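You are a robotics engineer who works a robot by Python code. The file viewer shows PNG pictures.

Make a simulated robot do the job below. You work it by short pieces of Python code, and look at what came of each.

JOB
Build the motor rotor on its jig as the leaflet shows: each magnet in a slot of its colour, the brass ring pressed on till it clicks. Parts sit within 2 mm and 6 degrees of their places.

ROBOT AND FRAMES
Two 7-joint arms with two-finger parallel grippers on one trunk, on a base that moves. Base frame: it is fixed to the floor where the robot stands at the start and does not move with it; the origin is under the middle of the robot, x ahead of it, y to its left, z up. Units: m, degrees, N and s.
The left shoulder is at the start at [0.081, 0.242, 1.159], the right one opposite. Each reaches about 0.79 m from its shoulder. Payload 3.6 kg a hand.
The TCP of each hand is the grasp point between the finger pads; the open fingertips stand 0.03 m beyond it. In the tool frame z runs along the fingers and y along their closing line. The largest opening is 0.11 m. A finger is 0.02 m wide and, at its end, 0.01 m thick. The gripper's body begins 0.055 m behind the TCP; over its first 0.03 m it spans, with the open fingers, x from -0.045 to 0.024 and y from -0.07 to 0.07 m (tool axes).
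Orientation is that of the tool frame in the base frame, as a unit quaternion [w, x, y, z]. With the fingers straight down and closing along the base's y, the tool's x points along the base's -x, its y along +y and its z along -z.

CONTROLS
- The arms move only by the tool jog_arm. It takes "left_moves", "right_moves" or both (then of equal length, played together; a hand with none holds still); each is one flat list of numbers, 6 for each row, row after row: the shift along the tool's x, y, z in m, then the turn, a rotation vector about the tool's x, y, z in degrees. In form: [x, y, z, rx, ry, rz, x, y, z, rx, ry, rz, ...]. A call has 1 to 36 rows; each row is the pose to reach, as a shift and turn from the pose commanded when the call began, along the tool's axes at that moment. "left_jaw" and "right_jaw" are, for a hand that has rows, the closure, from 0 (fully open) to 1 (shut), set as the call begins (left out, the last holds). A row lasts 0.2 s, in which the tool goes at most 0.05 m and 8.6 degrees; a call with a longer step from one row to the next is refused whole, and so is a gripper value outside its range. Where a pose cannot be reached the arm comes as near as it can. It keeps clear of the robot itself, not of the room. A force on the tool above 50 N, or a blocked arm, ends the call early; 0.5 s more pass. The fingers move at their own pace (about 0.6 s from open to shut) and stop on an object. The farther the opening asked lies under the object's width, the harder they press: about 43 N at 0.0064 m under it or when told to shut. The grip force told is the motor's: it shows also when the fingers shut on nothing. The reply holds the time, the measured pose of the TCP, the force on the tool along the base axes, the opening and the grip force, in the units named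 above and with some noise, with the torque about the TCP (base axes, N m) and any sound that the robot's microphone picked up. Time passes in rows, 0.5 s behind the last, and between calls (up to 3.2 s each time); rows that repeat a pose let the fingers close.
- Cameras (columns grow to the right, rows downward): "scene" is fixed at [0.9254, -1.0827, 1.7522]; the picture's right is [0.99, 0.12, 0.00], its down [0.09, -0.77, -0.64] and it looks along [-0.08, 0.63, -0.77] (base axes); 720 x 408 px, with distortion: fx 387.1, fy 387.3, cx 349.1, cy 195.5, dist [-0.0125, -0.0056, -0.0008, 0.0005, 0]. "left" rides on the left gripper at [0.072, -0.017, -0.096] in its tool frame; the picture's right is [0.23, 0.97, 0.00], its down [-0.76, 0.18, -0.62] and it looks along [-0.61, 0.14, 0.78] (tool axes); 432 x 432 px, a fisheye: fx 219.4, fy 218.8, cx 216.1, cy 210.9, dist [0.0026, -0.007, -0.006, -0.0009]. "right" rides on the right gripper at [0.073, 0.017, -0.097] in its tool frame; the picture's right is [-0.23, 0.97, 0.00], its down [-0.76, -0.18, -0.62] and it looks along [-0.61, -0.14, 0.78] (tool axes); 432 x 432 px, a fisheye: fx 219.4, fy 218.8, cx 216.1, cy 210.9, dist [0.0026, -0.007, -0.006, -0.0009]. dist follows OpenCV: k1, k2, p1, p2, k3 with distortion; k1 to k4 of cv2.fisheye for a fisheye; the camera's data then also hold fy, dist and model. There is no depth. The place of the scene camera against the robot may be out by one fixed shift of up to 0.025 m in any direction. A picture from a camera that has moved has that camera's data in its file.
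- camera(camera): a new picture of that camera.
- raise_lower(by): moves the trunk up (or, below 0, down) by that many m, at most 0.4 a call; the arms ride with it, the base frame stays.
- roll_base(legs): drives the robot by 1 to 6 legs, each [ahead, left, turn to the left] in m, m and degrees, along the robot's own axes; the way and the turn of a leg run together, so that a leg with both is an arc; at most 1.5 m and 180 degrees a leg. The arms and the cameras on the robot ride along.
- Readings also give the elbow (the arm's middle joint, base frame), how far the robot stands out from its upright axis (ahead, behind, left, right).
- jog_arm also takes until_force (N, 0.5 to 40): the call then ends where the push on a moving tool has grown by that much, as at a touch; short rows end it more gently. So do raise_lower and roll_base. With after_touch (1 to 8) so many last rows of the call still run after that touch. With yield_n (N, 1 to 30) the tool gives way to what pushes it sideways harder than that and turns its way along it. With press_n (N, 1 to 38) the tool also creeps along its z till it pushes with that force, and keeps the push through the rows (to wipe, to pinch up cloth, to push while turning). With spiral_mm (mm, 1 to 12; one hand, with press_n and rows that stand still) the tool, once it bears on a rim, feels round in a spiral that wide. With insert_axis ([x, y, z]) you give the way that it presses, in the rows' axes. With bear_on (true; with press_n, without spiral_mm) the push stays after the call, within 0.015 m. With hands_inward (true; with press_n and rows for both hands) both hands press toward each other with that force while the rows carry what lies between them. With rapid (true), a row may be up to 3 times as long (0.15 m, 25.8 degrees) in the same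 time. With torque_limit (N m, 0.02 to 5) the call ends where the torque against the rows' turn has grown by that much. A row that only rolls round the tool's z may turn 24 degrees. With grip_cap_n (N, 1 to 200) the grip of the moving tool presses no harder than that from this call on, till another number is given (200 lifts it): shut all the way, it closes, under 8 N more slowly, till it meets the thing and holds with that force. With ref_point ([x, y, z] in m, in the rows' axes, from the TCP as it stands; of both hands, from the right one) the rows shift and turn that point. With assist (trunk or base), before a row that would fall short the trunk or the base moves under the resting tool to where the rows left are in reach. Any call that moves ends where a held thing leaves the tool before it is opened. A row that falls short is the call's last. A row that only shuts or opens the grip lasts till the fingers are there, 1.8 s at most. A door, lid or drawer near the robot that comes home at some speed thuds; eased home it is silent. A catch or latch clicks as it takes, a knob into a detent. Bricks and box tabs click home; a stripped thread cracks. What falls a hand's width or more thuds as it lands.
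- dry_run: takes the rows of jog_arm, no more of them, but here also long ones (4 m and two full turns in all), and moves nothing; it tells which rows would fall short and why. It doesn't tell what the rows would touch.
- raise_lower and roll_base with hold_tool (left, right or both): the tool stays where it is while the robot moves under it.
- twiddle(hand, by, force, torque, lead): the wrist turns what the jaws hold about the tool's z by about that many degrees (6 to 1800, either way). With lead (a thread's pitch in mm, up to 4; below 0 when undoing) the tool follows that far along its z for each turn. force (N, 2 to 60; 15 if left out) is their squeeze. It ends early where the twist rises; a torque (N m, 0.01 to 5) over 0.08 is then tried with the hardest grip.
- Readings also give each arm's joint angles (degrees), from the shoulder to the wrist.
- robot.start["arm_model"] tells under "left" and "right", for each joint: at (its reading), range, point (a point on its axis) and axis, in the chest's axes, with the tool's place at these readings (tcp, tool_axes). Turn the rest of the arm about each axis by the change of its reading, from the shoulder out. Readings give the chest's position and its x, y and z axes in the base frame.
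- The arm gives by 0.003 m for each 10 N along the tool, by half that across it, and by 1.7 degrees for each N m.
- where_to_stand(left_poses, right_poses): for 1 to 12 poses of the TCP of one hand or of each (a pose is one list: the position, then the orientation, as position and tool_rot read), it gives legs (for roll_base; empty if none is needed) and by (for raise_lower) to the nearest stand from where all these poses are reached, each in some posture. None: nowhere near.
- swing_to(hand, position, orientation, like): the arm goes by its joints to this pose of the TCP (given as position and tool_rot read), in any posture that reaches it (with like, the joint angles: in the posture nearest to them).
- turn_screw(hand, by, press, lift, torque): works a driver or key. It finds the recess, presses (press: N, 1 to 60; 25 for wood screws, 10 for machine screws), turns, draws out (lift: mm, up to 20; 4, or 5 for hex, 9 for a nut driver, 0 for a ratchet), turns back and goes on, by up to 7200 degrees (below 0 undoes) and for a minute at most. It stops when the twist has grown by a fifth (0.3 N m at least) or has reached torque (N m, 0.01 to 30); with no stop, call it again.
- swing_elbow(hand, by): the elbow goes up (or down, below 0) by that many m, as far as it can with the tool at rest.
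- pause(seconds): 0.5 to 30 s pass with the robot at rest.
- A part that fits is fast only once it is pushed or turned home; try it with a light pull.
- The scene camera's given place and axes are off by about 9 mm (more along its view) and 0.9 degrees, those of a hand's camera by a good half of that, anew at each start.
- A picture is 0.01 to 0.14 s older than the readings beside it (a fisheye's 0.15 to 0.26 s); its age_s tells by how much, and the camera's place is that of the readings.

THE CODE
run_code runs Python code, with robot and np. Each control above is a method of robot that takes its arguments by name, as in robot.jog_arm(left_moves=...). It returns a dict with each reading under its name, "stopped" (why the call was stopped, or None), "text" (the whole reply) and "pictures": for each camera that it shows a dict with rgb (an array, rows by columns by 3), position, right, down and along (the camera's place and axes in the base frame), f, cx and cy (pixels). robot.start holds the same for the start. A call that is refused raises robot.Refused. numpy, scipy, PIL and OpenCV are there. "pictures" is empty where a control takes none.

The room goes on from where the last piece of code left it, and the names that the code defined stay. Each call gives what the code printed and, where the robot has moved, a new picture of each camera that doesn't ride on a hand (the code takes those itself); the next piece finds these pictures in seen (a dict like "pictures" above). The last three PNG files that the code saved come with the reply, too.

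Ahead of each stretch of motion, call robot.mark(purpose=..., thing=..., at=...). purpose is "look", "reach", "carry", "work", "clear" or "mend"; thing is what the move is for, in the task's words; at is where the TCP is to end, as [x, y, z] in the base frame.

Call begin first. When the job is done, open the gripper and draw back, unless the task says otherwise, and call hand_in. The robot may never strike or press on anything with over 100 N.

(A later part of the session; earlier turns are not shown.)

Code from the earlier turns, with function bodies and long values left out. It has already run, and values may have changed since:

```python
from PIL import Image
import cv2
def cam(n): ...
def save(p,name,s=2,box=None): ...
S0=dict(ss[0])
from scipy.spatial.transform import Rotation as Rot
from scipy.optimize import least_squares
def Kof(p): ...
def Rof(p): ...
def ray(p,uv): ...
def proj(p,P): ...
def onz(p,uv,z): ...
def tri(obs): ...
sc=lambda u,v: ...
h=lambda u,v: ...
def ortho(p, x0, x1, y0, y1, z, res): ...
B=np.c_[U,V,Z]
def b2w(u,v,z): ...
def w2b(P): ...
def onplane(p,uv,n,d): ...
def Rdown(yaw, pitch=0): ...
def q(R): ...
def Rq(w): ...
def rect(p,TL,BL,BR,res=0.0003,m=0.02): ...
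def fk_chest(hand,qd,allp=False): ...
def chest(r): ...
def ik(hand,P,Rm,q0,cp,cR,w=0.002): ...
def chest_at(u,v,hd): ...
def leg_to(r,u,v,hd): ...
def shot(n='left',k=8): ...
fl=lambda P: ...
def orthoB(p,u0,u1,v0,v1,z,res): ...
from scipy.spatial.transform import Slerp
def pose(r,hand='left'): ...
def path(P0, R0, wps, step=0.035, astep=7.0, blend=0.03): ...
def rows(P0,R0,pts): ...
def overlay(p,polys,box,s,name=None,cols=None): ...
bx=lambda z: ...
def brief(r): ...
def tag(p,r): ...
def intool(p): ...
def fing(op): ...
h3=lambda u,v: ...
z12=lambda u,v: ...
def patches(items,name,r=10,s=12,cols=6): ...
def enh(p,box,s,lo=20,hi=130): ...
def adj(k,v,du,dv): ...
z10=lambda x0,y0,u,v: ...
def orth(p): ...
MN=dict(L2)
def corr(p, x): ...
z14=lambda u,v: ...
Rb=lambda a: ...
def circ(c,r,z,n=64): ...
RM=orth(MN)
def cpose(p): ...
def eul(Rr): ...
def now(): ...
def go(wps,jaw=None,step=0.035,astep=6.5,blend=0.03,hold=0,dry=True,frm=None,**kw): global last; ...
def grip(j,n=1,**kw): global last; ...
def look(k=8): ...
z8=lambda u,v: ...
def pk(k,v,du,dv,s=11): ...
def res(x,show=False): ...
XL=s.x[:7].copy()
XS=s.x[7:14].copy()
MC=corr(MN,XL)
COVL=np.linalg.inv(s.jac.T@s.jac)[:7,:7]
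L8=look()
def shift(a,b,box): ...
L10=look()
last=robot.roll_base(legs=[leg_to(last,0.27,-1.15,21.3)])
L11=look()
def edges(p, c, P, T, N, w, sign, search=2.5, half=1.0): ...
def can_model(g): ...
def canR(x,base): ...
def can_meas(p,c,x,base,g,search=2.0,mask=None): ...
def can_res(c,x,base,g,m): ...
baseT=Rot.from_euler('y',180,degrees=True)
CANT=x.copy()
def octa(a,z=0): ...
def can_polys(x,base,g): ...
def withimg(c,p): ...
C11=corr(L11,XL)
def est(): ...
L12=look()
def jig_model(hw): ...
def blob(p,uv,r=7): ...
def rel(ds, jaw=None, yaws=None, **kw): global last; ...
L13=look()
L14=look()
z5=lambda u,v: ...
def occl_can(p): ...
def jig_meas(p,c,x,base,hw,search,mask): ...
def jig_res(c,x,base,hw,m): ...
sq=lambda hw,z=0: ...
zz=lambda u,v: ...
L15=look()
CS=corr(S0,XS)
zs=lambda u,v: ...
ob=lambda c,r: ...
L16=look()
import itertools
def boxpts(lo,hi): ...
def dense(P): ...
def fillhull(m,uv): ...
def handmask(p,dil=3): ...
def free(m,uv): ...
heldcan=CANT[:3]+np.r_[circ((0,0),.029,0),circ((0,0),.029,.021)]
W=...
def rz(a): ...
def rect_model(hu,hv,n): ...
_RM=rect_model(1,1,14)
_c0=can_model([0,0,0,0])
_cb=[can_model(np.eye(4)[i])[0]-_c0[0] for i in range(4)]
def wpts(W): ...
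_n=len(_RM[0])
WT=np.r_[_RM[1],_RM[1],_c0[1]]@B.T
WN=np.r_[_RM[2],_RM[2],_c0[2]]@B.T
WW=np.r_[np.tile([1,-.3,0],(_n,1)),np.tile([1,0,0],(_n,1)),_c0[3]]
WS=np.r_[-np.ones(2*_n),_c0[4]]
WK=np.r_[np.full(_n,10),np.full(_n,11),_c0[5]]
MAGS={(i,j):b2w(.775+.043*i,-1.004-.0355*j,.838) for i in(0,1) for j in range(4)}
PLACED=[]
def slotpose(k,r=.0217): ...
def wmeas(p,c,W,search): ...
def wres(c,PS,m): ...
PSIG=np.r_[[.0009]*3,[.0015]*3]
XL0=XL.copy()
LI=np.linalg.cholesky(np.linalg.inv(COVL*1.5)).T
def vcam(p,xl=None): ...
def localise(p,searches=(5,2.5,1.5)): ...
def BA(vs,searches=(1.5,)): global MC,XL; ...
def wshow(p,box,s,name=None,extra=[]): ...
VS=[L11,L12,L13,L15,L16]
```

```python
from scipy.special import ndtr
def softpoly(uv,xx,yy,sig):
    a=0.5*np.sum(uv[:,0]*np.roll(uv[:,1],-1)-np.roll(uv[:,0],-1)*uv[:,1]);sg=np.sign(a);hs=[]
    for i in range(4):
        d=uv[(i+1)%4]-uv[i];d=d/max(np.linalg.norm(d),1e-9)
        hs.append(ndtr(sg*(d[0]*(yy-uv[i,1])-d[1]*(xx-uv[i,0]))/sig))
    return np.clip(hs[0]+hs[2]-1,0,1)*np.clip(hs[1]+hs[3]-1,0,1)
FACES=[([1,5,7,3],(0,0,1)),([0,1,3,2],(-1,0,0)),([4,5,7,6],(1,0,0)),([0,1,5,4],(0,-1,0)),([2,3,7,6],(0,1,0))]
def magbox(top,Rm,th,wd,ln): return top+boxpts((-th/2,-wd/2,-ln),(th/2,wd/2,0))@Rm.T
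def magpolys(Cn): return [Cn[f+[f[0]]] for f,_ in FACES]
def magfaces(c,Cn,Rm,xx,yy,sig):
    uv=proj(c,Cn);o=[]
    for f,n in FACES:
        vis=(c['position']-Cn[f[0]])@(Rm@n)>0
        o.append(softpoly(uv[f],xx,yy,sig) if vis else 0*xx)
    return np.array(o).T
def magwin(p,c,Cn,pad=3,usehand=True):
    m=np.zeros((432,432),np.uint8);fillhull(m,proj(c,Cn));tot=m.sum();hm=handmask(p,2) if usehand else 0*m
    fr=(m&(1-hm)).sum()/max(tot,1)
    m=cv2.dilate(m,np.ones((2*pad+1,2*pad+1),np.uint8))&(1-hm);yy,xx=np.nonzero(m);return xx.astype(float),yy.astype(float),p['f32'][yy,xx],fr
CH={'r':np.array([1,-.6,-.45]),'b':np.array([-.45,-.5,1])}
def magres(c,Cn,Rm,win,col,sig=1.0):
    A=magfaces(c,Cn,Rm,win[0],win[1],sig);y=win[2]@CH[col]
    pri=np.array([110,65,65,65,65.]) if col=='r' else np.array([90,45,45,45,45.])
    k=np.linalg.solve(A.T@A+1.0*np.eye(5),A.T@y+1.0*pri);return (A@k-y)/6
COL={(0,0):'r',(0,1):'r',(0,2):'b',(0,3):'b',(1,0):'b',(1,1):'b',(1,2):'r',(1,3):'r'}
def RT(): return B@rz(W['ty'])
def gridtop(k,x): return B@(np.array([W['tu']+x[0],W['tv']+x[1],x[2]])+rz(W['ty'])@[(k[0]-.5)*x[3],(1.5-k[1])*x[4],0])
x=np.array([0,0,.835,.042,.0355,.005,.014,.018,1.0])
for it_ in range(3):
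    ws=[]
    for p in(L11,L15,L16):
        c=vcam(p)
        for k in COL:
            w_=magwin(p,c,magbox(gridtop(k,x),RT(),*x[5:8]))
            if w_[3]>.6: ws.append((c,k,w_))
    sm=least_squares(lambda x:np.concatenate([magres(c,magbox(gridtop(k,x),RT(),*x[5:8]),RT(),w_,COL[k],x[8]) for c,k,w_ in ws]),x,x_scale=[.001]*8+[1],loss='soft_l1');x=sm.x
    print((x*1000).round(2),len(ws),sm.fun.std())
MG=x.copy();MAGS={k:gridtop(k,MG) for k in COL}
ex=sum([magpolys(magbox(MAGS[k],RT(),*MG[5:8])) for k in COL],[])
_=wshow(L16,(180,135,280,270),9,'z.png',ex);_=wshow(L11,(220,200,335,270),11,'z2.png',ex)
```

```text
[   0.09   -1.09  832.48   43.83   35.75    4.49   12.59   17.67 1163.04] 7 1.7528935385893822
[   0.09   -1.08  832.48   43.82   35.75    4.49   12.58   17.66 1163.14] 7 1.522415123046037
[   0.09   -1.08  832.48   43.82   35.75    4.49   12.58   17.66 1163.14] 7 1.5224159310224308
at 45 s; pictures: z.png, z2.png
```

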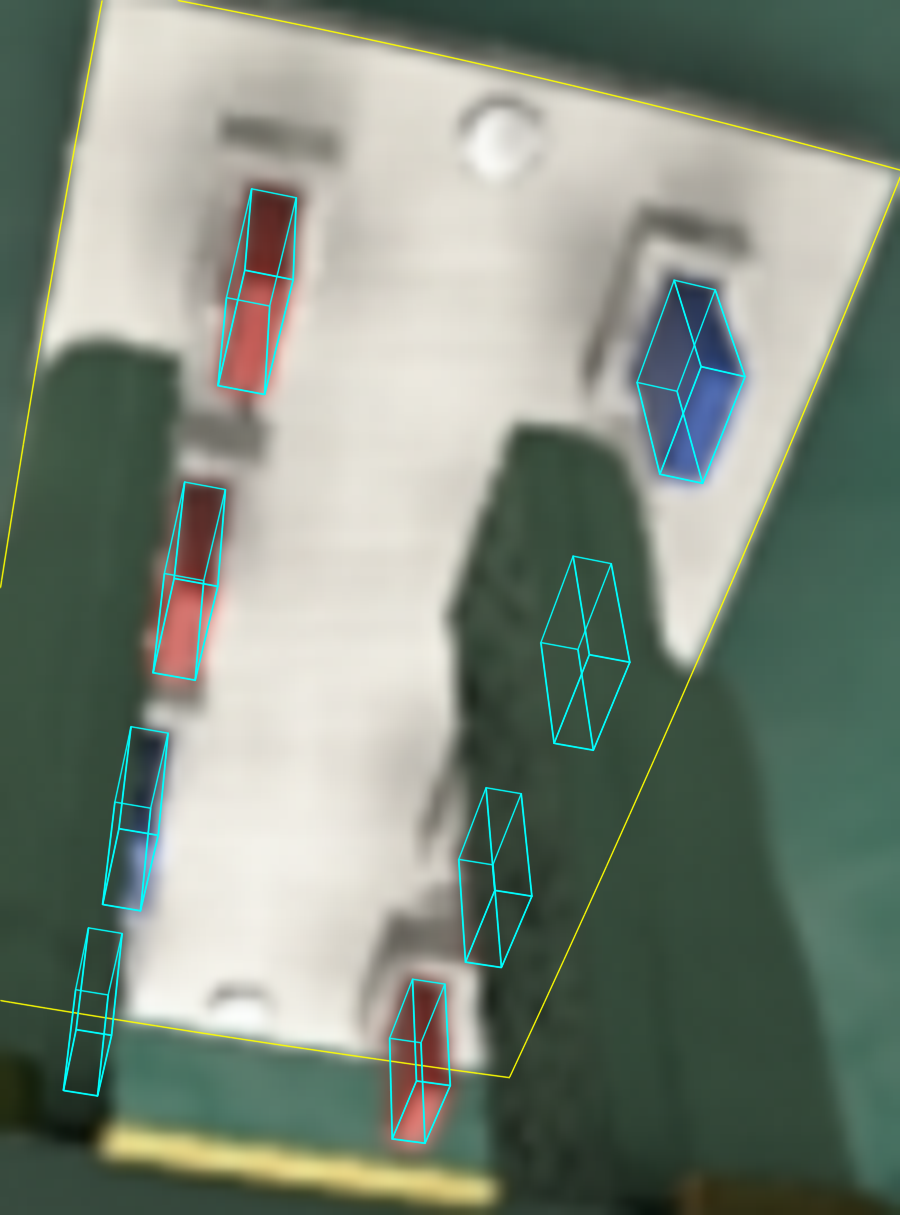

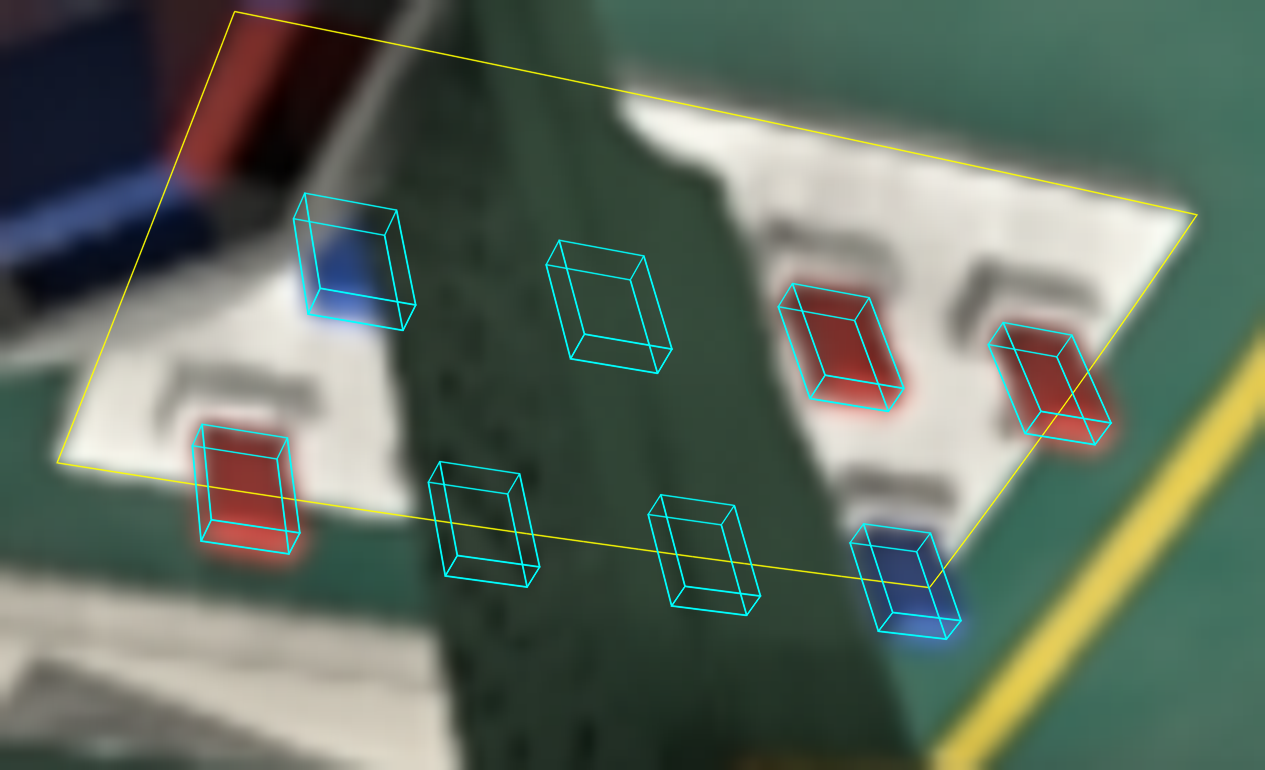

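```python
def vpose(p): return cpose(corr(p,p['d']))
tyaw=np.degrees(W['ty'])
M=w2b(MAGS[(1,3)]);tgt=b2w(M[0],M[1],0.855);print(M,w2b(vpose(L16)[0]))
robot.mark(purpose='reach',thing='red magnet',at=fl(tgt))
go([(tgt+[0,0,.016],Rb(90+tyaw)),(tgt,Rb(90+tyaw))],step=0.012,frm=vpose(L16))
L17=look();localise(L17);print(w2b(vpose(L17)[0]),eul(vpose(L17)[1]))
VS.append(L17);BA(VS)
def fitgrid(vs):
    global MG
    x=MG.copy()
    for it_ in range(2):
        ws=[]
        for p in vs:
            c=vcam(p)
            for k in p.get('mags',COL):
                w_=magwin(p,c,magbox(gridtop(k,x),RT(),*x[5:8]))
                if w_[3]>.6: ws.append((c,k,w_))
        sm=least_squares(lambda x:np.concatenate([magres(c,magbox(gridtop(k,x),RT(),*x[5:8]),RT(),w_,COL[k],x[8]) for c,k,w_ in ws]),x,x_scale=[.001]*8+[1],loss='soft_l1');x=sm.x
    print((x*1000).round(2),len(ws),sm.fun.std());MG=x
    for k in MAGS: MAGS[k]=gridtop(k,MG)
fitgrid([L11,L15,L16,L17])
P,Rr=vpose(L17);print('magnet top in tool',Rr.inv().apply(MAGS[(1,3)]-P)*1000)
ex=sum([magpolys(magbox(MAGS[k],RT(),*MG[5:8])) for k in COL],[])+[P+Rr.apply(f_) for f_ in fing(L17['open'])]
_=wshow(L17,(165,135,305,260),9,'z.png',ex)
```

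```text
[ 0.8235 -1.107   0.8325] [ 0.8178 -1.1116  0.8928]
t 46.4 stop None | uvz [ 0.8231 -1.1066  0.855 ] rot [ 0.3 -0.  90.4] F [-0.4, -0.2, 0.1] T [0.04, 0.01, -0.01] open 0.0248 grip 0.1 q [84.3, 20.0, -87.7, 80.0, -135.4, 102.1, -56.8]
   >> left joints allow a turn about the tool's z of: [120.0, -240.0]
   settled [ 0.8223 -1.1059  0.8546] [ 0.28 -0.12 90.39] err mm [-1.2076  1.1398 -0.4497]
loc d mm [-1.72  0.03 -3.2 ] deg [0.03 0.03 0.13] n 143 rms 0.22
[ 0.8244 -1.1075  0.857 ] [ 0.33 -0.03 90.31]
cost 101.9469012275156 735 XL [-0.0002 -0.0072 -0.0105 -0.0169  0.0077 -0.0032 -0.0004] [0.0004 0.0008 0.0012 0.0015 0.002  0.0019 0.0023] [ 0.0838 -0.0201 -0.0999]
{'ju': 686.98, 'jv': -1193.26, 'jz': 810.99, 'jy': 7.41, 'jh': 54.49, 'so': 46.85, 'sz': 1.79, 'cu': 687.32, 'cv': -1193.52, 'cz': 832.71, 'cy': 8.12, 'a1': 15.07, 'a3': 24.77, 'R': 28.95, 'dz': 0.57, 'tu': 800.3, 'tv': -1052.54, 'tz': 804.99, 'ty': 7.42, 'hu': 42.37, 'hv': 75.2}
[[ 0.5 -0.7  1.   0.8  0.8 -1.4]
 [-0.   0.  -0.4  0.2  0.2 -1.3]
 [ 0.5  0.2  0.6 -0.8  0.6 -0.4]
 [ 0.9 -1.4  1.  -0.4  0.3 -0.5]
 [ 0.7  0.1 -1.1 -1.  -1.3  1.8]
 [-0.9  0.3 -2.4  0.7  0.7  1.3]]
[   0.23   -1.    832.6    43.73   35.75    4.69   12.6    17.71 1207.14] 11 1.2407186566246098
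magnet top in tool [ 0.0653  0.5078 23.9519]
at 46 s; pictures: scene, z.png
```

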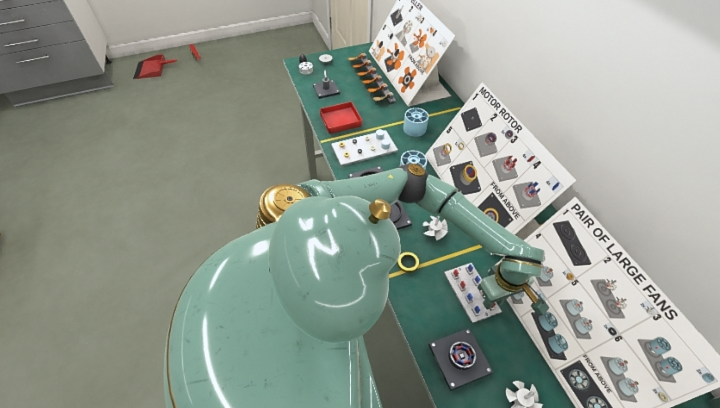

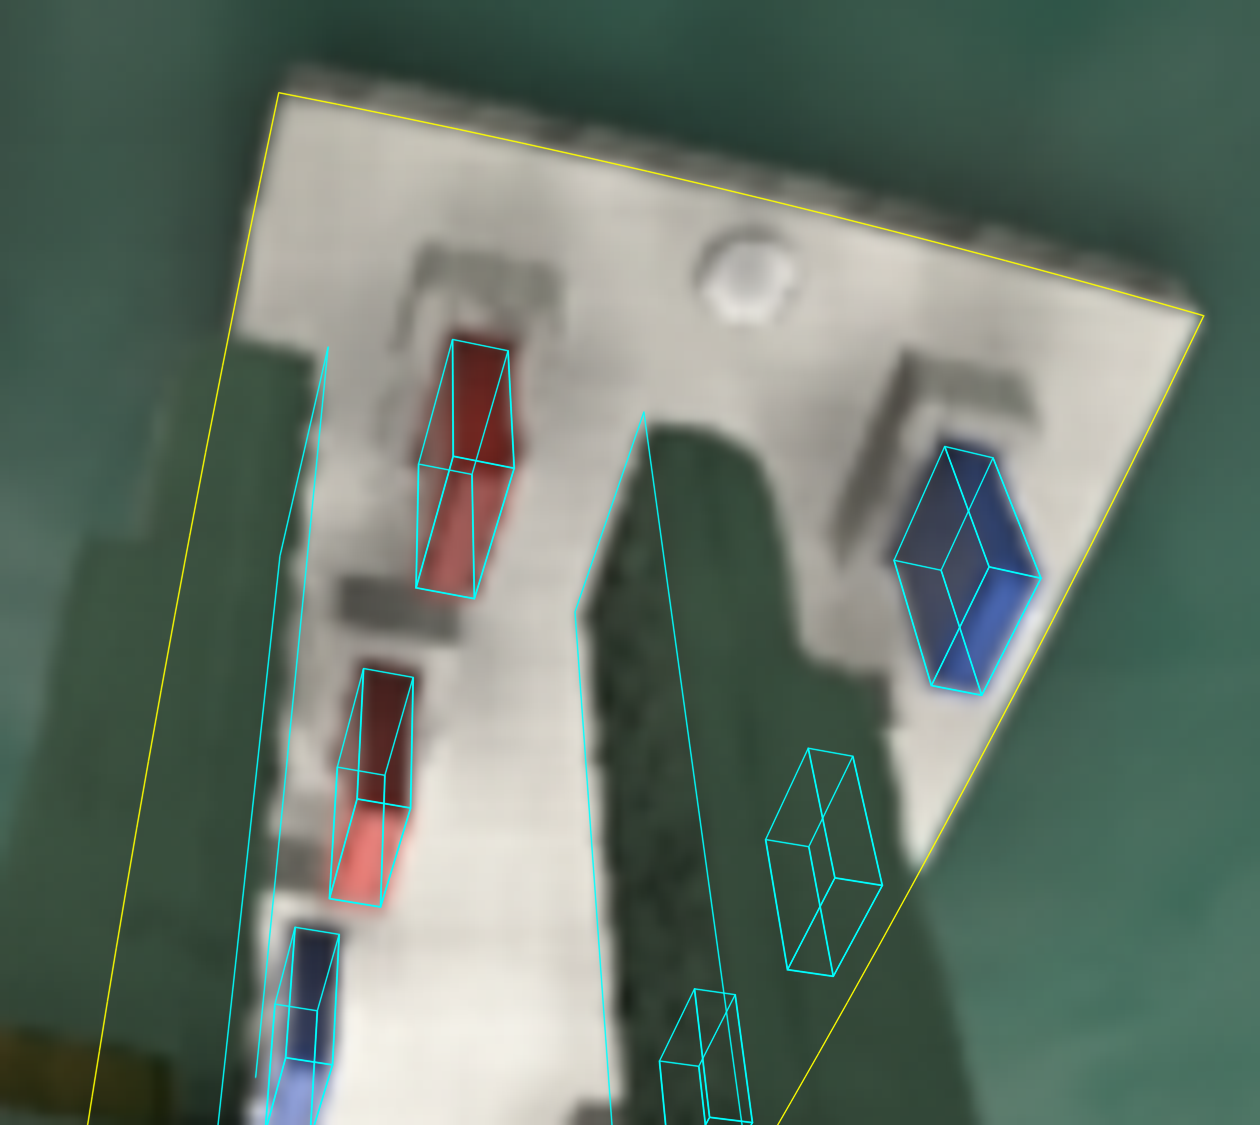

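```python
rel([(-.0005,0,-.0025)])
L18=look();localise(L18)
grip(1.0)
L19=look();localise(L19)
for p in(L18,L19):
    P,Rr=vpose(p);print(w2b(P),'magnet top in tool',Rr.inv().apply(MAGS[(1,3)]-P)*1000)
ex=magpolys(magbox(MAGS[(1,3)],RT(),*MG[5:8]))
Image.fromarray(np.hstack([wshow(L18,(190,155,250,215),12,None,ex),wshow(L19,(190,155,250,215),12,None,ex)])).save('z.png')
```

```text
t 47.0 stop None | uvz [ 0.8226 -1.1066  0.852 ] rot [ 0.3 -0.  90.4] F [-0.3, -0.8, 0.1] T [0.0, 0.0, -0.02] open 0.0248 grip 0.1 q [84.0, 20.0, -87.8, 79.9, -135.5, 101.8, -56.7]
   >> left joints allow a turn about the tool's z of: [120.0, -240.0]
loc d mm [-0.7   0.09 -0.31] deg [ 0.01  0.03 -0.06] n 131 rms 0.17
t 47.6 stop None | uvz [ 0.8227 -1.1065  0.8519] rot [ 0.2  0.  90.5] F [0.5, 0.1, 0.5] T [0.01, -0.01, -0.02] open 0.0038 grip 42.8 q [84.0, 20.0, -87.8, 79.8, -135.5, 101.8, -56.7]
   >> left joints allow a turn about the tool's z of: [120.0, -240.0]
loc d mm [-0.48  0.08 -0.31] deg [ 0.02  0.06 -0.03] n 143 rms 0.15
[ 0.8227 -1.1067  0.8516] magnet top in tool [ 0.4127 -0.1604 19.023 ]
[ 0.8225 -1.1066  0.8516] magnet top in tool [ 0.4477 -0.3562 19.0133]
at 48 s; pictures: scene, z.png
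```

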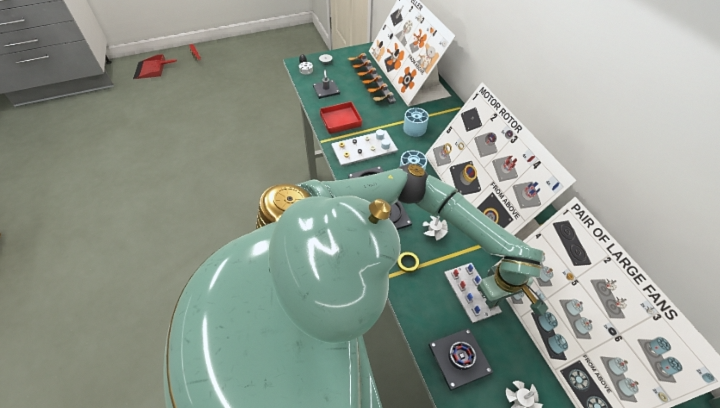

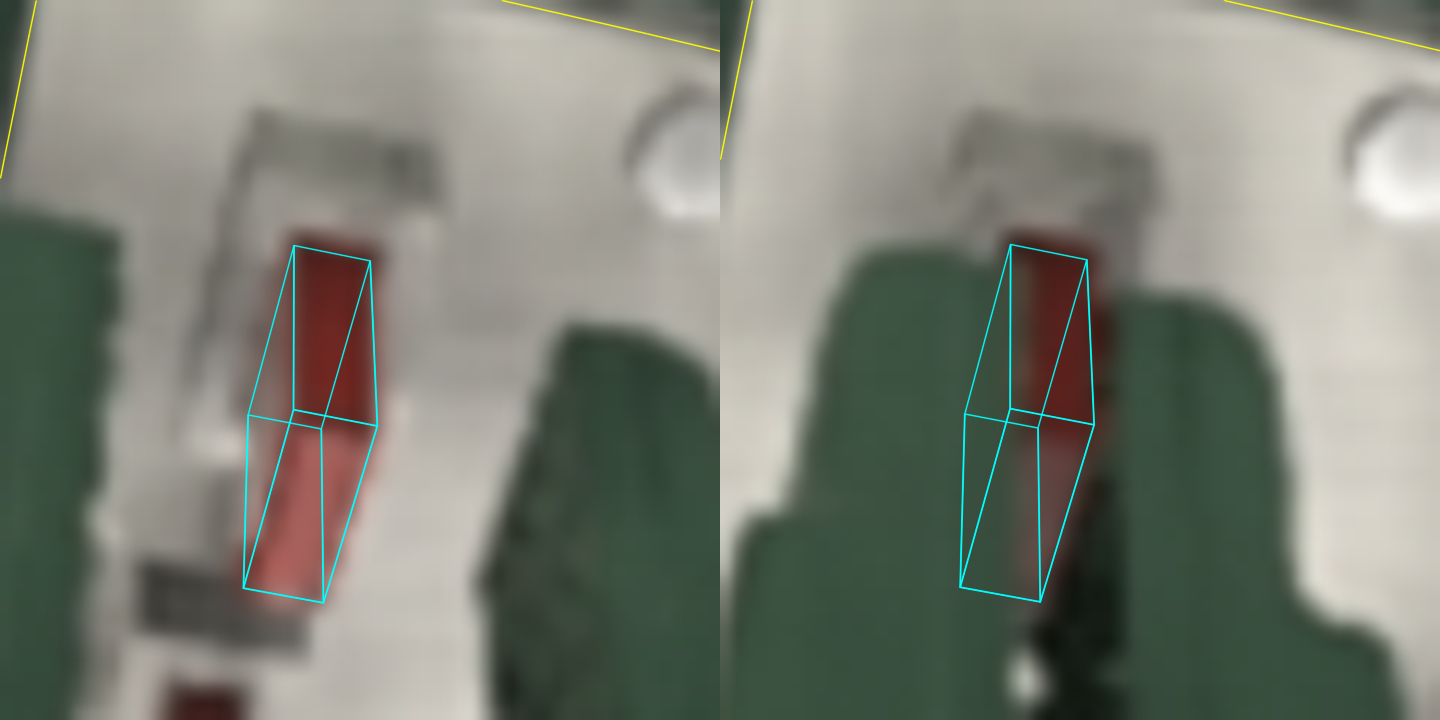

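```python
def blendread(p):
    if p.get('bl'): return p
    P=(p['tcp']+p['read'][0])/2;Rr=Rot.concatenate([p['R'],p['read'][1]]).mean()
    p['position']=P+Rr.apply(MN['position']);p['right'],p['down'],p['along']=(Rr.as_matrix()@RM).T;p['tcp'],p['R']=P,Rr;p['bl']=True;return p
for p in(L11,L12,L13,L14,L15,L16,L17,L18,L19): blendread(p);p['d']=np.zeros(6)
for p in(L12,L15,L16,L17): p['ps']=4.
PSIG=np.r_[[.0007]*3,[.0012]*3]
def look(k=8):
    p=shot('left',k);p['tcp'],p['R']=cpose(p);p['open']=last['left_opening'];p['read']=pose(last);p['placed']=list(PLACED);p['mags']=list(MAGS);return blendread(p)
def localise(p,searches=(5,2.5,1.5)):
    p.setdefault('d',np.zeros(6));PS=wpts(W)
    for se in searches:
        m=wmeas(p,vcam(p),W,se)
        s_=least_squares(lambda d:np.r_[wres(corr(corr(p,d),XL),PS,m),d/PSIG/p.get('ps',1)],p['d'],x_scale=.001,loss='soft_l1');p['d']=s_.x
    p['m']=m;P,Rr=vpose(p);print('loc',w2b(P),eul(Rr),'d mm',(w2b(P-p['tcp'])*1000).round(2),'n',(m[2]>0).sum(),'rms',round(np.median(np.abs(s_.fun))*.4*1.48,2));return vcam(p)
def BA(vs,searches=(1.5,)):
    global XL,MC
    keys=list(W)
    for se in searches:
        for p in vs: p.setdefault('d',np.zeros(6));p['m']=wmeas(p,vcam(p),W,se)
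        w0=np.array([W[k] for k in keys]);ps=np.array([p.get('ps',1) for p in vs])[:,None]
        def f(x):
            Wn=dict(zip(keys,x[7:7+len(keys)]));PS=wpts(Wn);D=x[7+len(keys):].reshape(-1,6)
            r=np.concatenate([wres(corr(corr(p,d),x[:7]),PS,p['m']) for p,d in zip(vs,D)])
            r=np.sign(r)*np.sqrt(2*(np.sqrt(1+r*r)-1))
            return np.r_[r,(D/PSIG/ps).ravel(),LI@(x[:7]-XL0),(x[7:7+len(keys)]-w0)/.02]
        s_=least_squares(f,np.r_[XL,w0,np.concatenate([p['d'] for p in vs])],x_scale=.001,max_nfev=15)
        XL=s_.x[:7];W.update(zip(keys,s_.x[7:7+len(keys)]))
        for p,d in zip(vs,s_.x[7+len(keys):].reshape(-1,6)): p['d']=d
        MC=corr(MN,XL)
    sd=np.sqrt(np.diag(np.linalg.inv(s_.jac.T@s_.jac)))
    print('cost',s_.cost,len(s_.fun),'XL',XL,sd[:7],MC['position']);print({k:round(float(W[k])*1000,2) for k in keys})
    print(np.array([p['d']*1000 for p in vs]).round(1))
VS=[L11,L12,L13,L15,L16,L17,L18,L19]
for p in VS: localise(p)
BA(VS,(2,1.5));fitgrid([L11,L15,L16,L17,L18])
def canortho(c,org,Rm,z=0,res=.00007):
    a=np.arange(-.032,.032,res);X,Y=np.meshgrid(a,-a)
    uv=proj(c,org+np.c_[X.ravel(),Y.ravel(),np.full(X.size,z)]@Rm.T).astype(np.float32)
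    im=cv2.remap(np.clip((c['f32']/255)**.7*300,0,255).astype(np.uint8),uv[:,0].reshape(X.shape),uv[:,1].reshape(X.shape),cv2.INTER_CUBIC).copy()
    for k in range(8):
        P=np.array([[.0192,-.007,0],[.0242,-.007,0],[.0242,.007,0],[.0192,.007,0]])@rz(k*np.pi/4).T
        cv2.polylines(im,[np.c_[(P[:,0]+.032)/res,(.032-P[:,1])/res].round().astype(np.int32)],True,(255,255,0),1)
    return im
Image.fromarray(np.hstack([canortho(withimg(MC,L8),CANT[:3],canR(CANT,baseT).as_matrix()),canortho(vcam(L15),b2w(W['cu'],W['cv'],W['cz']),B@rz(W['cy']))])).save('z.png')
```

```text
loc [ 0.6774 -1.1836  0.9441] [-0.16 -0.09  0.44] d mm [ 0.04  0.49 -0.82] n 47 rms 0.12
loc [ 0.6897 -1.1929  0.862 ] [-0.03 -0.09  5.79] d mm [-0.35 -0.47 -0.4 ] n 50 rms 0.16
loc [ 0.6891 -1.1932  0.8456] [-0.06  0.05  5.79] d mm [ 0.58  0.27 -1.07] n 49 rms 0.16
loc [ 0.6889 -1.1944  0.8862] [-0.02 -0.03  5.78] d mm [-0.6  -0.21 -2.75] n 161 rms 0.19
loc [ 0.817  -1.1116  0.8925] [-0.2  -0.31 89.68] d mm [-0.99 -0.91  0.66] n 172 rms 0.15
loc [ 0.8235 -1.1069  0.8564] [ 0.35  0.06 90.38] d mm [ 0.84 -0.65  1.63] n 143 rms 0.19
loc [ 0.8227 -1.1066  0.8516] [ 0.26 -0.06 90.31] d mm [ 0.35  0.06 -0.09] n 131 rms 0.16
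loc [ 0.8225 -1.1065  0.8516] [ 0.26 -0.   90.34] d mm [ 0.08 -0.03 -0.01] n 143 rms 0.14
cost 130.49559863794633 1040 XL [-0.0001 -0.0071 -0.0099 -0.0167  0.007  -0.0021 -0.0027] [0.0004 0.0008 0.0011 0.0015 0.0019 0.0019 0.0021] [ 0.0834 -0.02   -0.0995]
{'ju': 686.72, 'jv': -1193.26, 'jz': 811.39, 'jy': 5.79, 'jh': 54.51, 'so': 46.84, 'sz': 1.78, 'cu': 686.99, 'cv': -1193.53, 'cz': 833.09, 'cy': 6.58, 'a1': 15.04, 'a3': 24.73, 'R': 28.88, 'dz': 0.64, 'tu': 800.33, 'tv': -1052.43, 'tz': 805.34, 'ty': 6.0, 'hu': 42.39, 'hv': 75.41}
[[ 0.4 -0.3  0.3  0.1  0.9 -0.7]
 [-0.1 -0.8 -0.7 -1.2 -1.1 -2. ]
 [ 0.2 -0.2  0.5 -0.4 -0.  -0. ]
 [ 0.2 -2.7  1.2 -3.8 -1.  -0.1]
 [ 2.1 -0.5 -1.7 -5.1 -4.9  1.7]
 [-0.5  0.6 -2.5  0.7  0.6  1.3]
 [-0.2  0.1 -0.4  0.1  0.1 -0.2]
 [ 0.1  0.1 -0.6  0.2  0.1  0.8]]
[   0.25   -1.18  832.93   43.78   35.79    4.72   12.67   17.77 1231.85] 14 1.110808831049629
at 48 s; pictures: z.png
```

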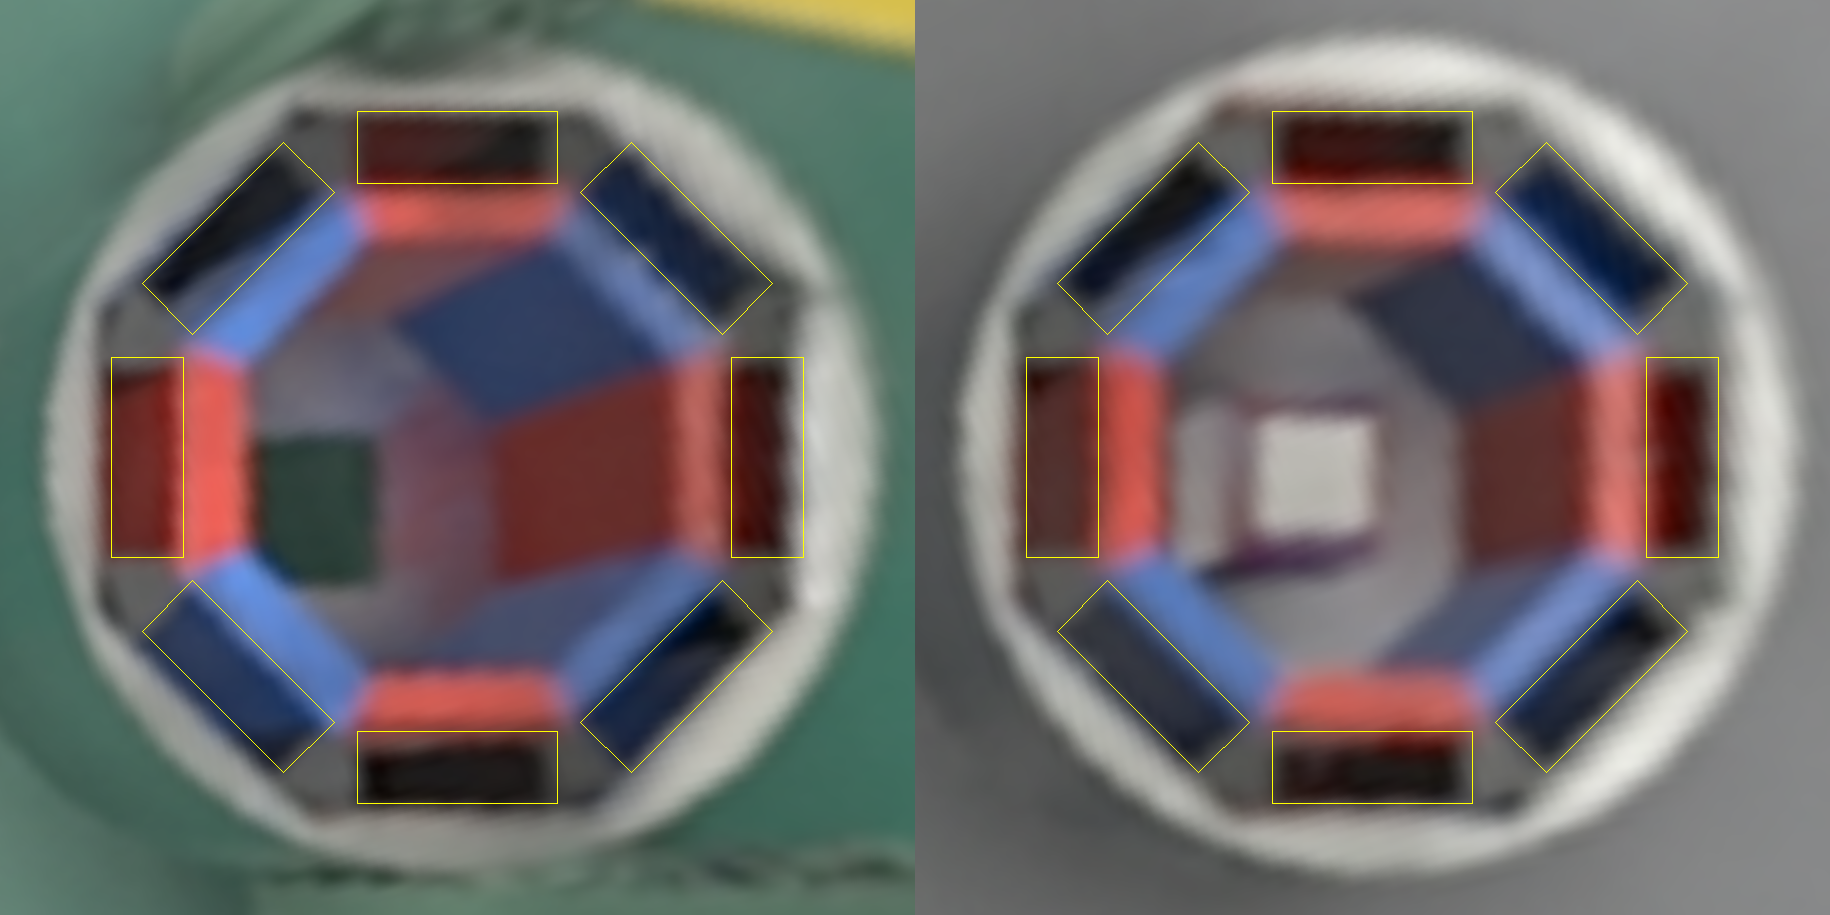

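```python
RS=0.0219
def slotpose(k,r=None):
    r=r or RS;a=W['cy']+k*np.pi/4;return np.array([W['cu']+r*np.cos(a),W['cv']+r*np.sin(a),W['cz']]),a
def inhand(p,key,free_fit=True):
    # magnet's top centre and axes in the tool frame from the open-finger picture at the grasp pose
    c=vcam(p);top=MAGS[key].copy()
    for i in range(2):
        w_=magwin(p,c,magbox(top,RT(),*MG[5:8]))
        s_=least_squares(lambda d:magres(c,magbox(top+B@[d[0],d[1],0],RT(),*MG[5:8]),RT(),w_,COL[key],MG[8]),[0,0],x_scale=.001,loss='soft_l1');top=top+B@[*s_.x,0]
    P,Rr=vpose(p);t=Rr.inv().apply(top-P);b=Rr.inv().apply(top-[0,0,top[2]-W['tz']]-P)
    print('magnet off grid mm',w2b(top-MAGS[key])*1000,'top in tool',t*1000,'bottom',b*1000);return t,b
HT,HB=inhand(L18,(1,3));HB[1]=0
def over(k,yaw,gap):
    s_,a=slotpose(k);Rr=Rb(yaw+np.degrees(W['cy']));return B@(s_+[0,0,gap])-Rr.apply(HB),Rr
def carry(p,k,yaw,gap=.004):
    P,Rr=vpose(p);Pt,Rt=over(k,yaw,gap)
    robot.mark(purpose='carry',thing=('red' if k%2==0 else 'blue')+' magnet',at=fl(over(k,yaw,-.016)[0]))
    return P,Rr,Pt,Rt
def run(P0,R0,pts,jaw=None,**kw):
    global last
    rw=rows(P0,R0,pts);t=robot.dry_run(left_moves=rw)['text']
    if 'every row' not in t: raise Exception(t)
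    if jaw is not None: kw['left_jaw']=jaw
    last=robot.jog_arm(left_moves=rw,**kw);brief(last);return last
def hop(P0,R0,P1,R1,zc,up=3,down=3,step=.035,astep=7.5,wait=0):
    # rise to zc, cross over on a smooth path, come down; the last rows ease out
    ss=lambda t:(lambda t:3*t*t-2*t**3)(np.clip(t,0,1))
    tz=lambda t:(lambda t:0.5*t+0.5*(3*t*t-2*t**3))(np.clip(t,0,1))
    ang=np.degrees((R0.inv()*R1).magnitude());n=int(np.ceil(max(np.linalg.norm((P1-P0)[:2])*1.5/(step*1.3),ang*1.25/8.4)))
    sl=Slerp([0,1],Rot.concatenate([R0,R1]));N=up+n+down-1;pts=[(P0,R0)]*wait
    for i in range(1,N+1):
        t=(i-up)/n;P=P0+(P1-P0)*ss(t)
        P[2]=P0[2]+(zc-P0[2])*ss(i/(up+1.))+(P1[2]-zc)*ss((i-(N-down-1))/(down+1.))
        pts.append((P,sl(tz(t))))
    return pts+[pts[-1]]
P,Rr,Pt,Rt=carry(L19,0,90)
pts=hop(P,Rr,Pt,Rt,0.896)
for a,b in pts: print(w2b(a))
run(P,Rr,pts);del MAGS[(1,3)]
def heldbox(): return magbox(np.array([HB[0],HB[1],HT[2]]),np.array([[0,1,0],[1,0,0],[0,0,-1.]]).T,.004,.012,HB[2]-HT[2])
def slotpoly(k,z=0):
    s_,a=slotpose(k);return (s_+np.array([[-.0025,-.0065,z],[.0025,-.0065,z],[.0025,.0065,z],[-.0025,.0065,z],[-.0025,-.0065,z]])@rz(a).T)@B.T
def check(k,name='z.png'):
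    p=look();p['held']=heldbox();p['ps']=1.5;localise(p);P,Rr=vpose(p)
    e=slotpose(k)[0]-w2b(P+Rr.apply(HB));print('slot - magnet bottom (uvz mm)',e*1000,'in tool',Rr.inv().apply(B@e)*1000)
    q_=dict(p);q_['rgb']=np.clip((p['f32']/255)**.7*290,0,255).astype(np.uint8)
    a=wshow(q_,(160,110,270,220),7,None,[slotpoly(k)]+magpolys(P+Rr.apply(heldbox())))
    b=overlay(q_,[],(187,137,242,192),14);Image.fromarray(np.hstack([a,b])).save(name);return p,e
L20,e=check(0)
```

```text
magnet off grid mm [-0.0837  0.0996  0.    ] top in tool [ 0.2796 -0.2068 19.0992] bottom [ 0.3602 -0.3068 46.6871]
[ 0.8224 -1.1068  0.859 ]
[ 0.8224 -1.1068  0.8741]
[ 0.8224 -1.1068  0.8891]
[ 0.8106 -1.1158  0.896 ]
[ 0.7825 -1.1371  0.896 ]
[ 0.7488 -1.1627  0.896 ]
[ 0.7207 -1.1841  0.8941]
[ 0.7089 -1.193   0.8899]
[ 0.7089 -1.193   0.8857]
[ 0.7089 -1.193   0.8838]
[ 0.7089 -1.193   0.8838]
t 49.8 stop None | uvz [ 0.7085 -1.1935  0.8854] rot [-0.3 -0.1 90.4] F [-0.3, -0.9, -0.1] T [-0.02, 0.03, 0.0] open 0.0038 grip 43.2 q [84.9, 11.9, -88.3, 98.1, -140.7, 110.4, -35.1]
   >> left joints allow a turn about the tool's z of: [150.0, -220.0]
loc [ 0.7094 -1.1932  0.8867] [-0.06  0.   90.38] d mm [1.07 0.36 1.37] n 137 rms 0.18
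slot - magnet bottom (uvz mm) [-0.5304  0.2135 -6.9075] in tool [-0.2205  0.535   6.9069]
at 50 s; pictures: scene, z.png
```

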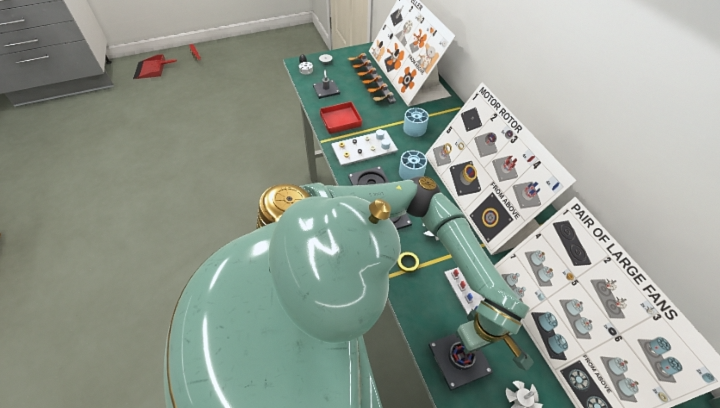

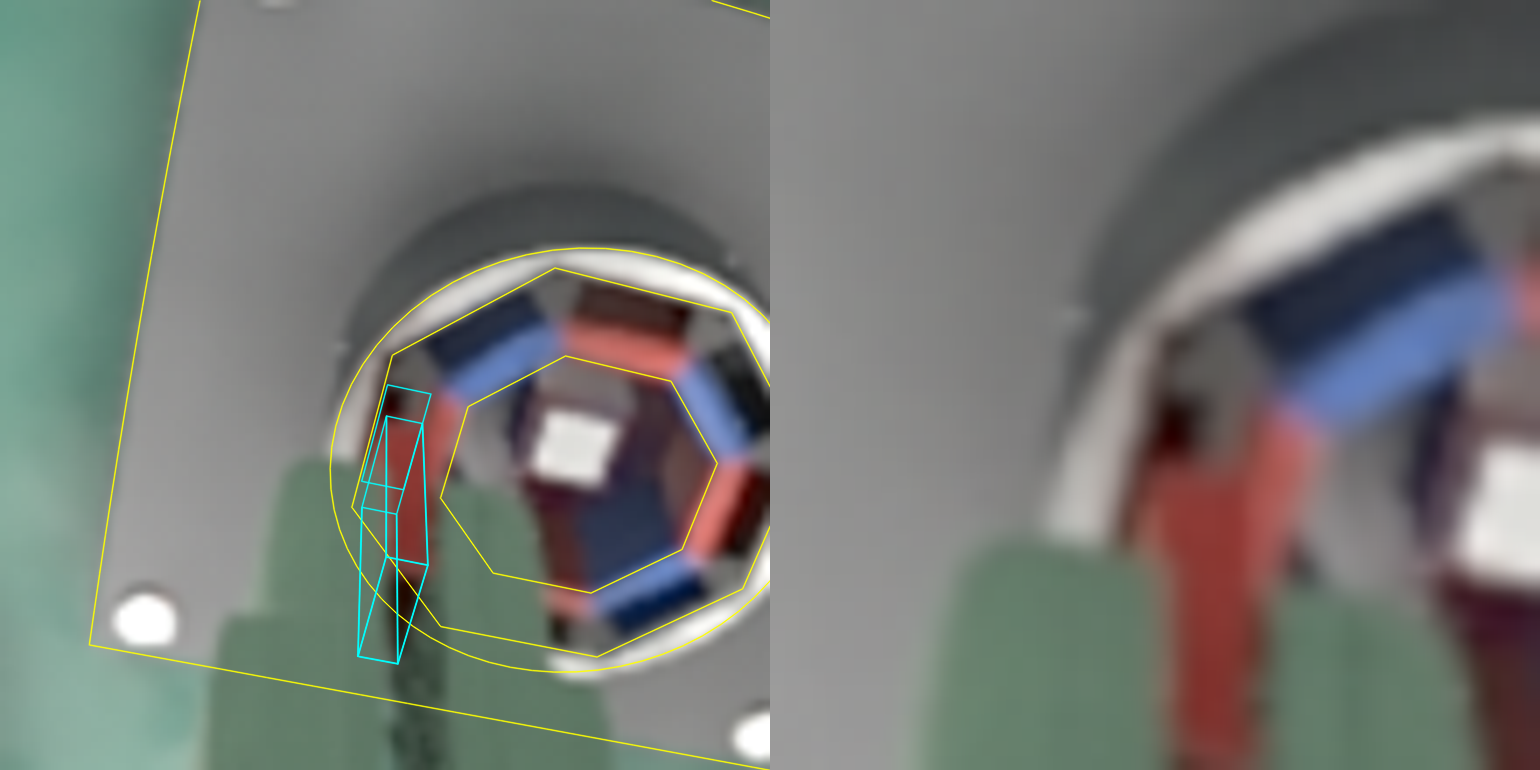

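```python
def insert(e,depth,uf=5):
    tot=-e[2]+depth;zs=list(np.linspace(0,tot,int(np.ceil(tot/.0045))+1)[1:]);zs=[min(.002,zs[0]/2)]+zs
    return rel([(e[0],e[1],-z) for z in zs],until_force=uf)
insert(e,.0145)
L21,e=check(0)
```

```text
t 51.8 stop stopped in row 6 (left hand): the force on the tool changed by as much as was asked; the commanded pose now lies on the row's line, as far along as the tool got | uvz [ 0.7075 -1.1933  0.8658] rot [-0.2 -0.  90.4] F [-0.9, 0.2, 2.5] T [0.01, 0.05, -0.04] open 0.0038 grip 43.3 q [82.9, 11.7, -89.5, 96.9, -141.6, 108.2, -34.8]
   >> left joints allow a turn about the tool's z of: [150.0, -220.0]
   >> stopped in row 6 (left hand): the force on the tool changed by as much as was asked; the commanded pose now lies on the row's line, as far along as the tool got
loc [ 0.7097 -1.194   0.8662] [-0.21 -0.06 90.38] d mm [ 1.57 -0.3   0.78] n 125 rms 0.21
slot - magnet bottom (uvz mm) [-0.9772  0.9872 13.5493] in tool [ -0.9833   0.9201 -13.5536]
at 52 s; pictures: scene, z.png
```

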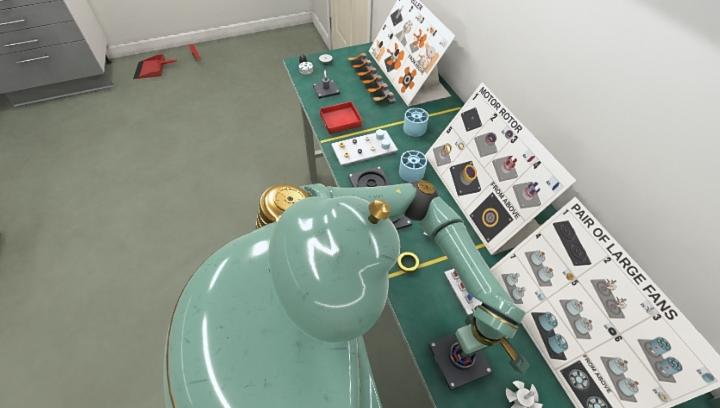

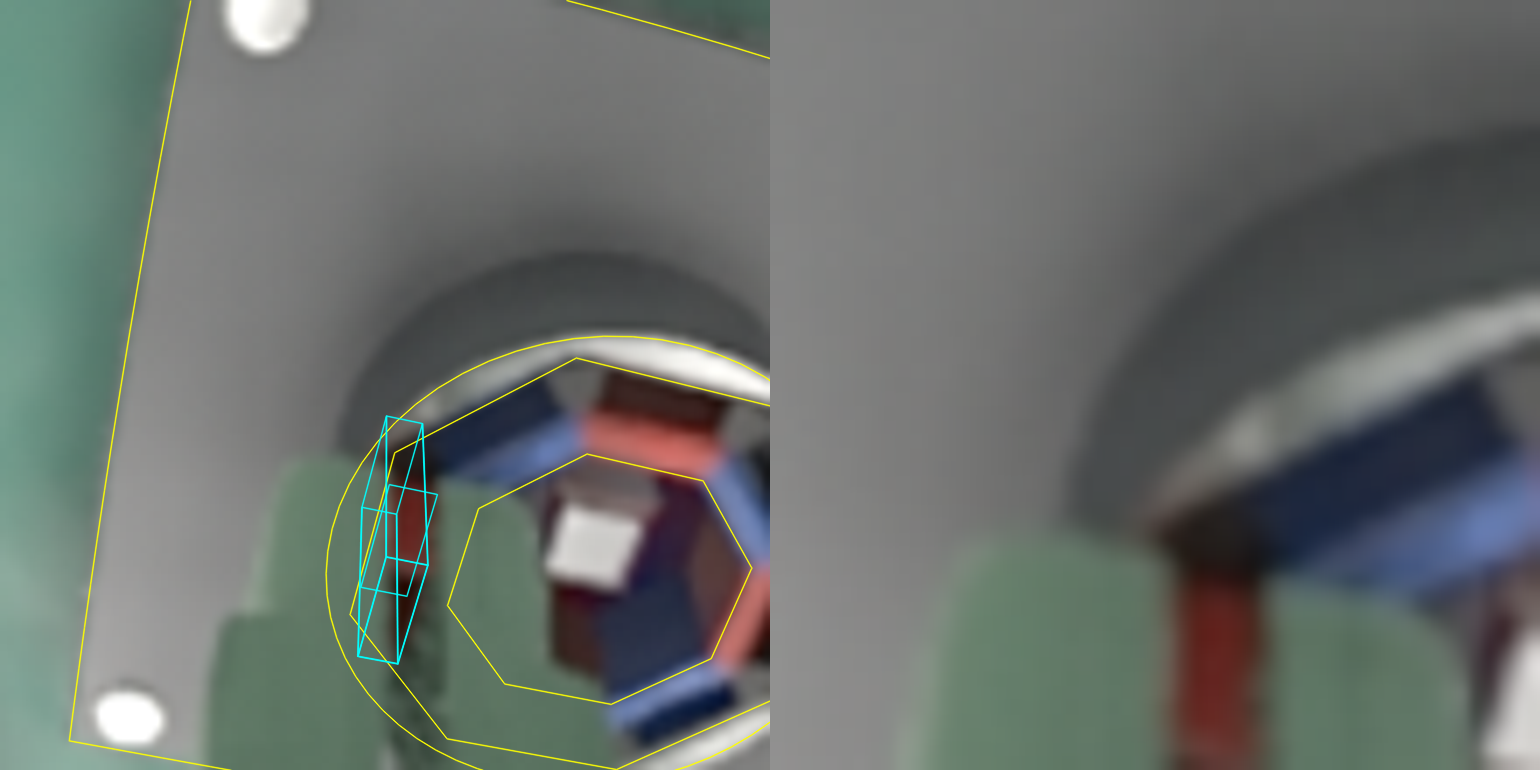

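```python
robot.mark(purpose='clear',thing='red magnet',at=fl(vpose(L21)[0]+[0,0,.03]))
grip(0.78);PLACED.append(0)
L22=look();localise(L22)
def slotR(k): return B@rz(slotpose(k)[1])
def placedbox(k,hh): return magbox(B@(slotpose(k)[0]+[0,0,hh]),slotR(k),.0042,.0122,hh)
def show2(p,ex,box=(165,140,285,240),s=7,name='z.png'):
    q_=dict(p);q_['rgb']=np.clip((p['f32']/255)**.7*290,0,255).astype(np.uint8)
    Image.fromarray(np.hstack([wshow(q_,box,s,None,ex),overlay(q_,[],box,s)])).save(name)
show2(L22,magpolys(placedbox(0,.014)))
```

```text
t 53.1 stop None | uvz [ 0.709  -1.1921  0.8651] rot [-0.2 -0.  90.4] F [0.2, 0.6, 2.7] T [-0.01, 0.01, -0.03] open 0.0238 grip 0.1 q [83.0, 11.8, -89.5, 97.0, -141.5, 108.2, -34.8]
   >> left joints allow a turn about the tool's z of: [150.0, -220.0]
loc [ 0.7103 -1.1935  0.866 ] [-0.07 -0.08 90.4 ] d mm [ 1.56 -0.62  1.17] n 120 rms 0.32
at 53 s; pictures: scene, z.png
```

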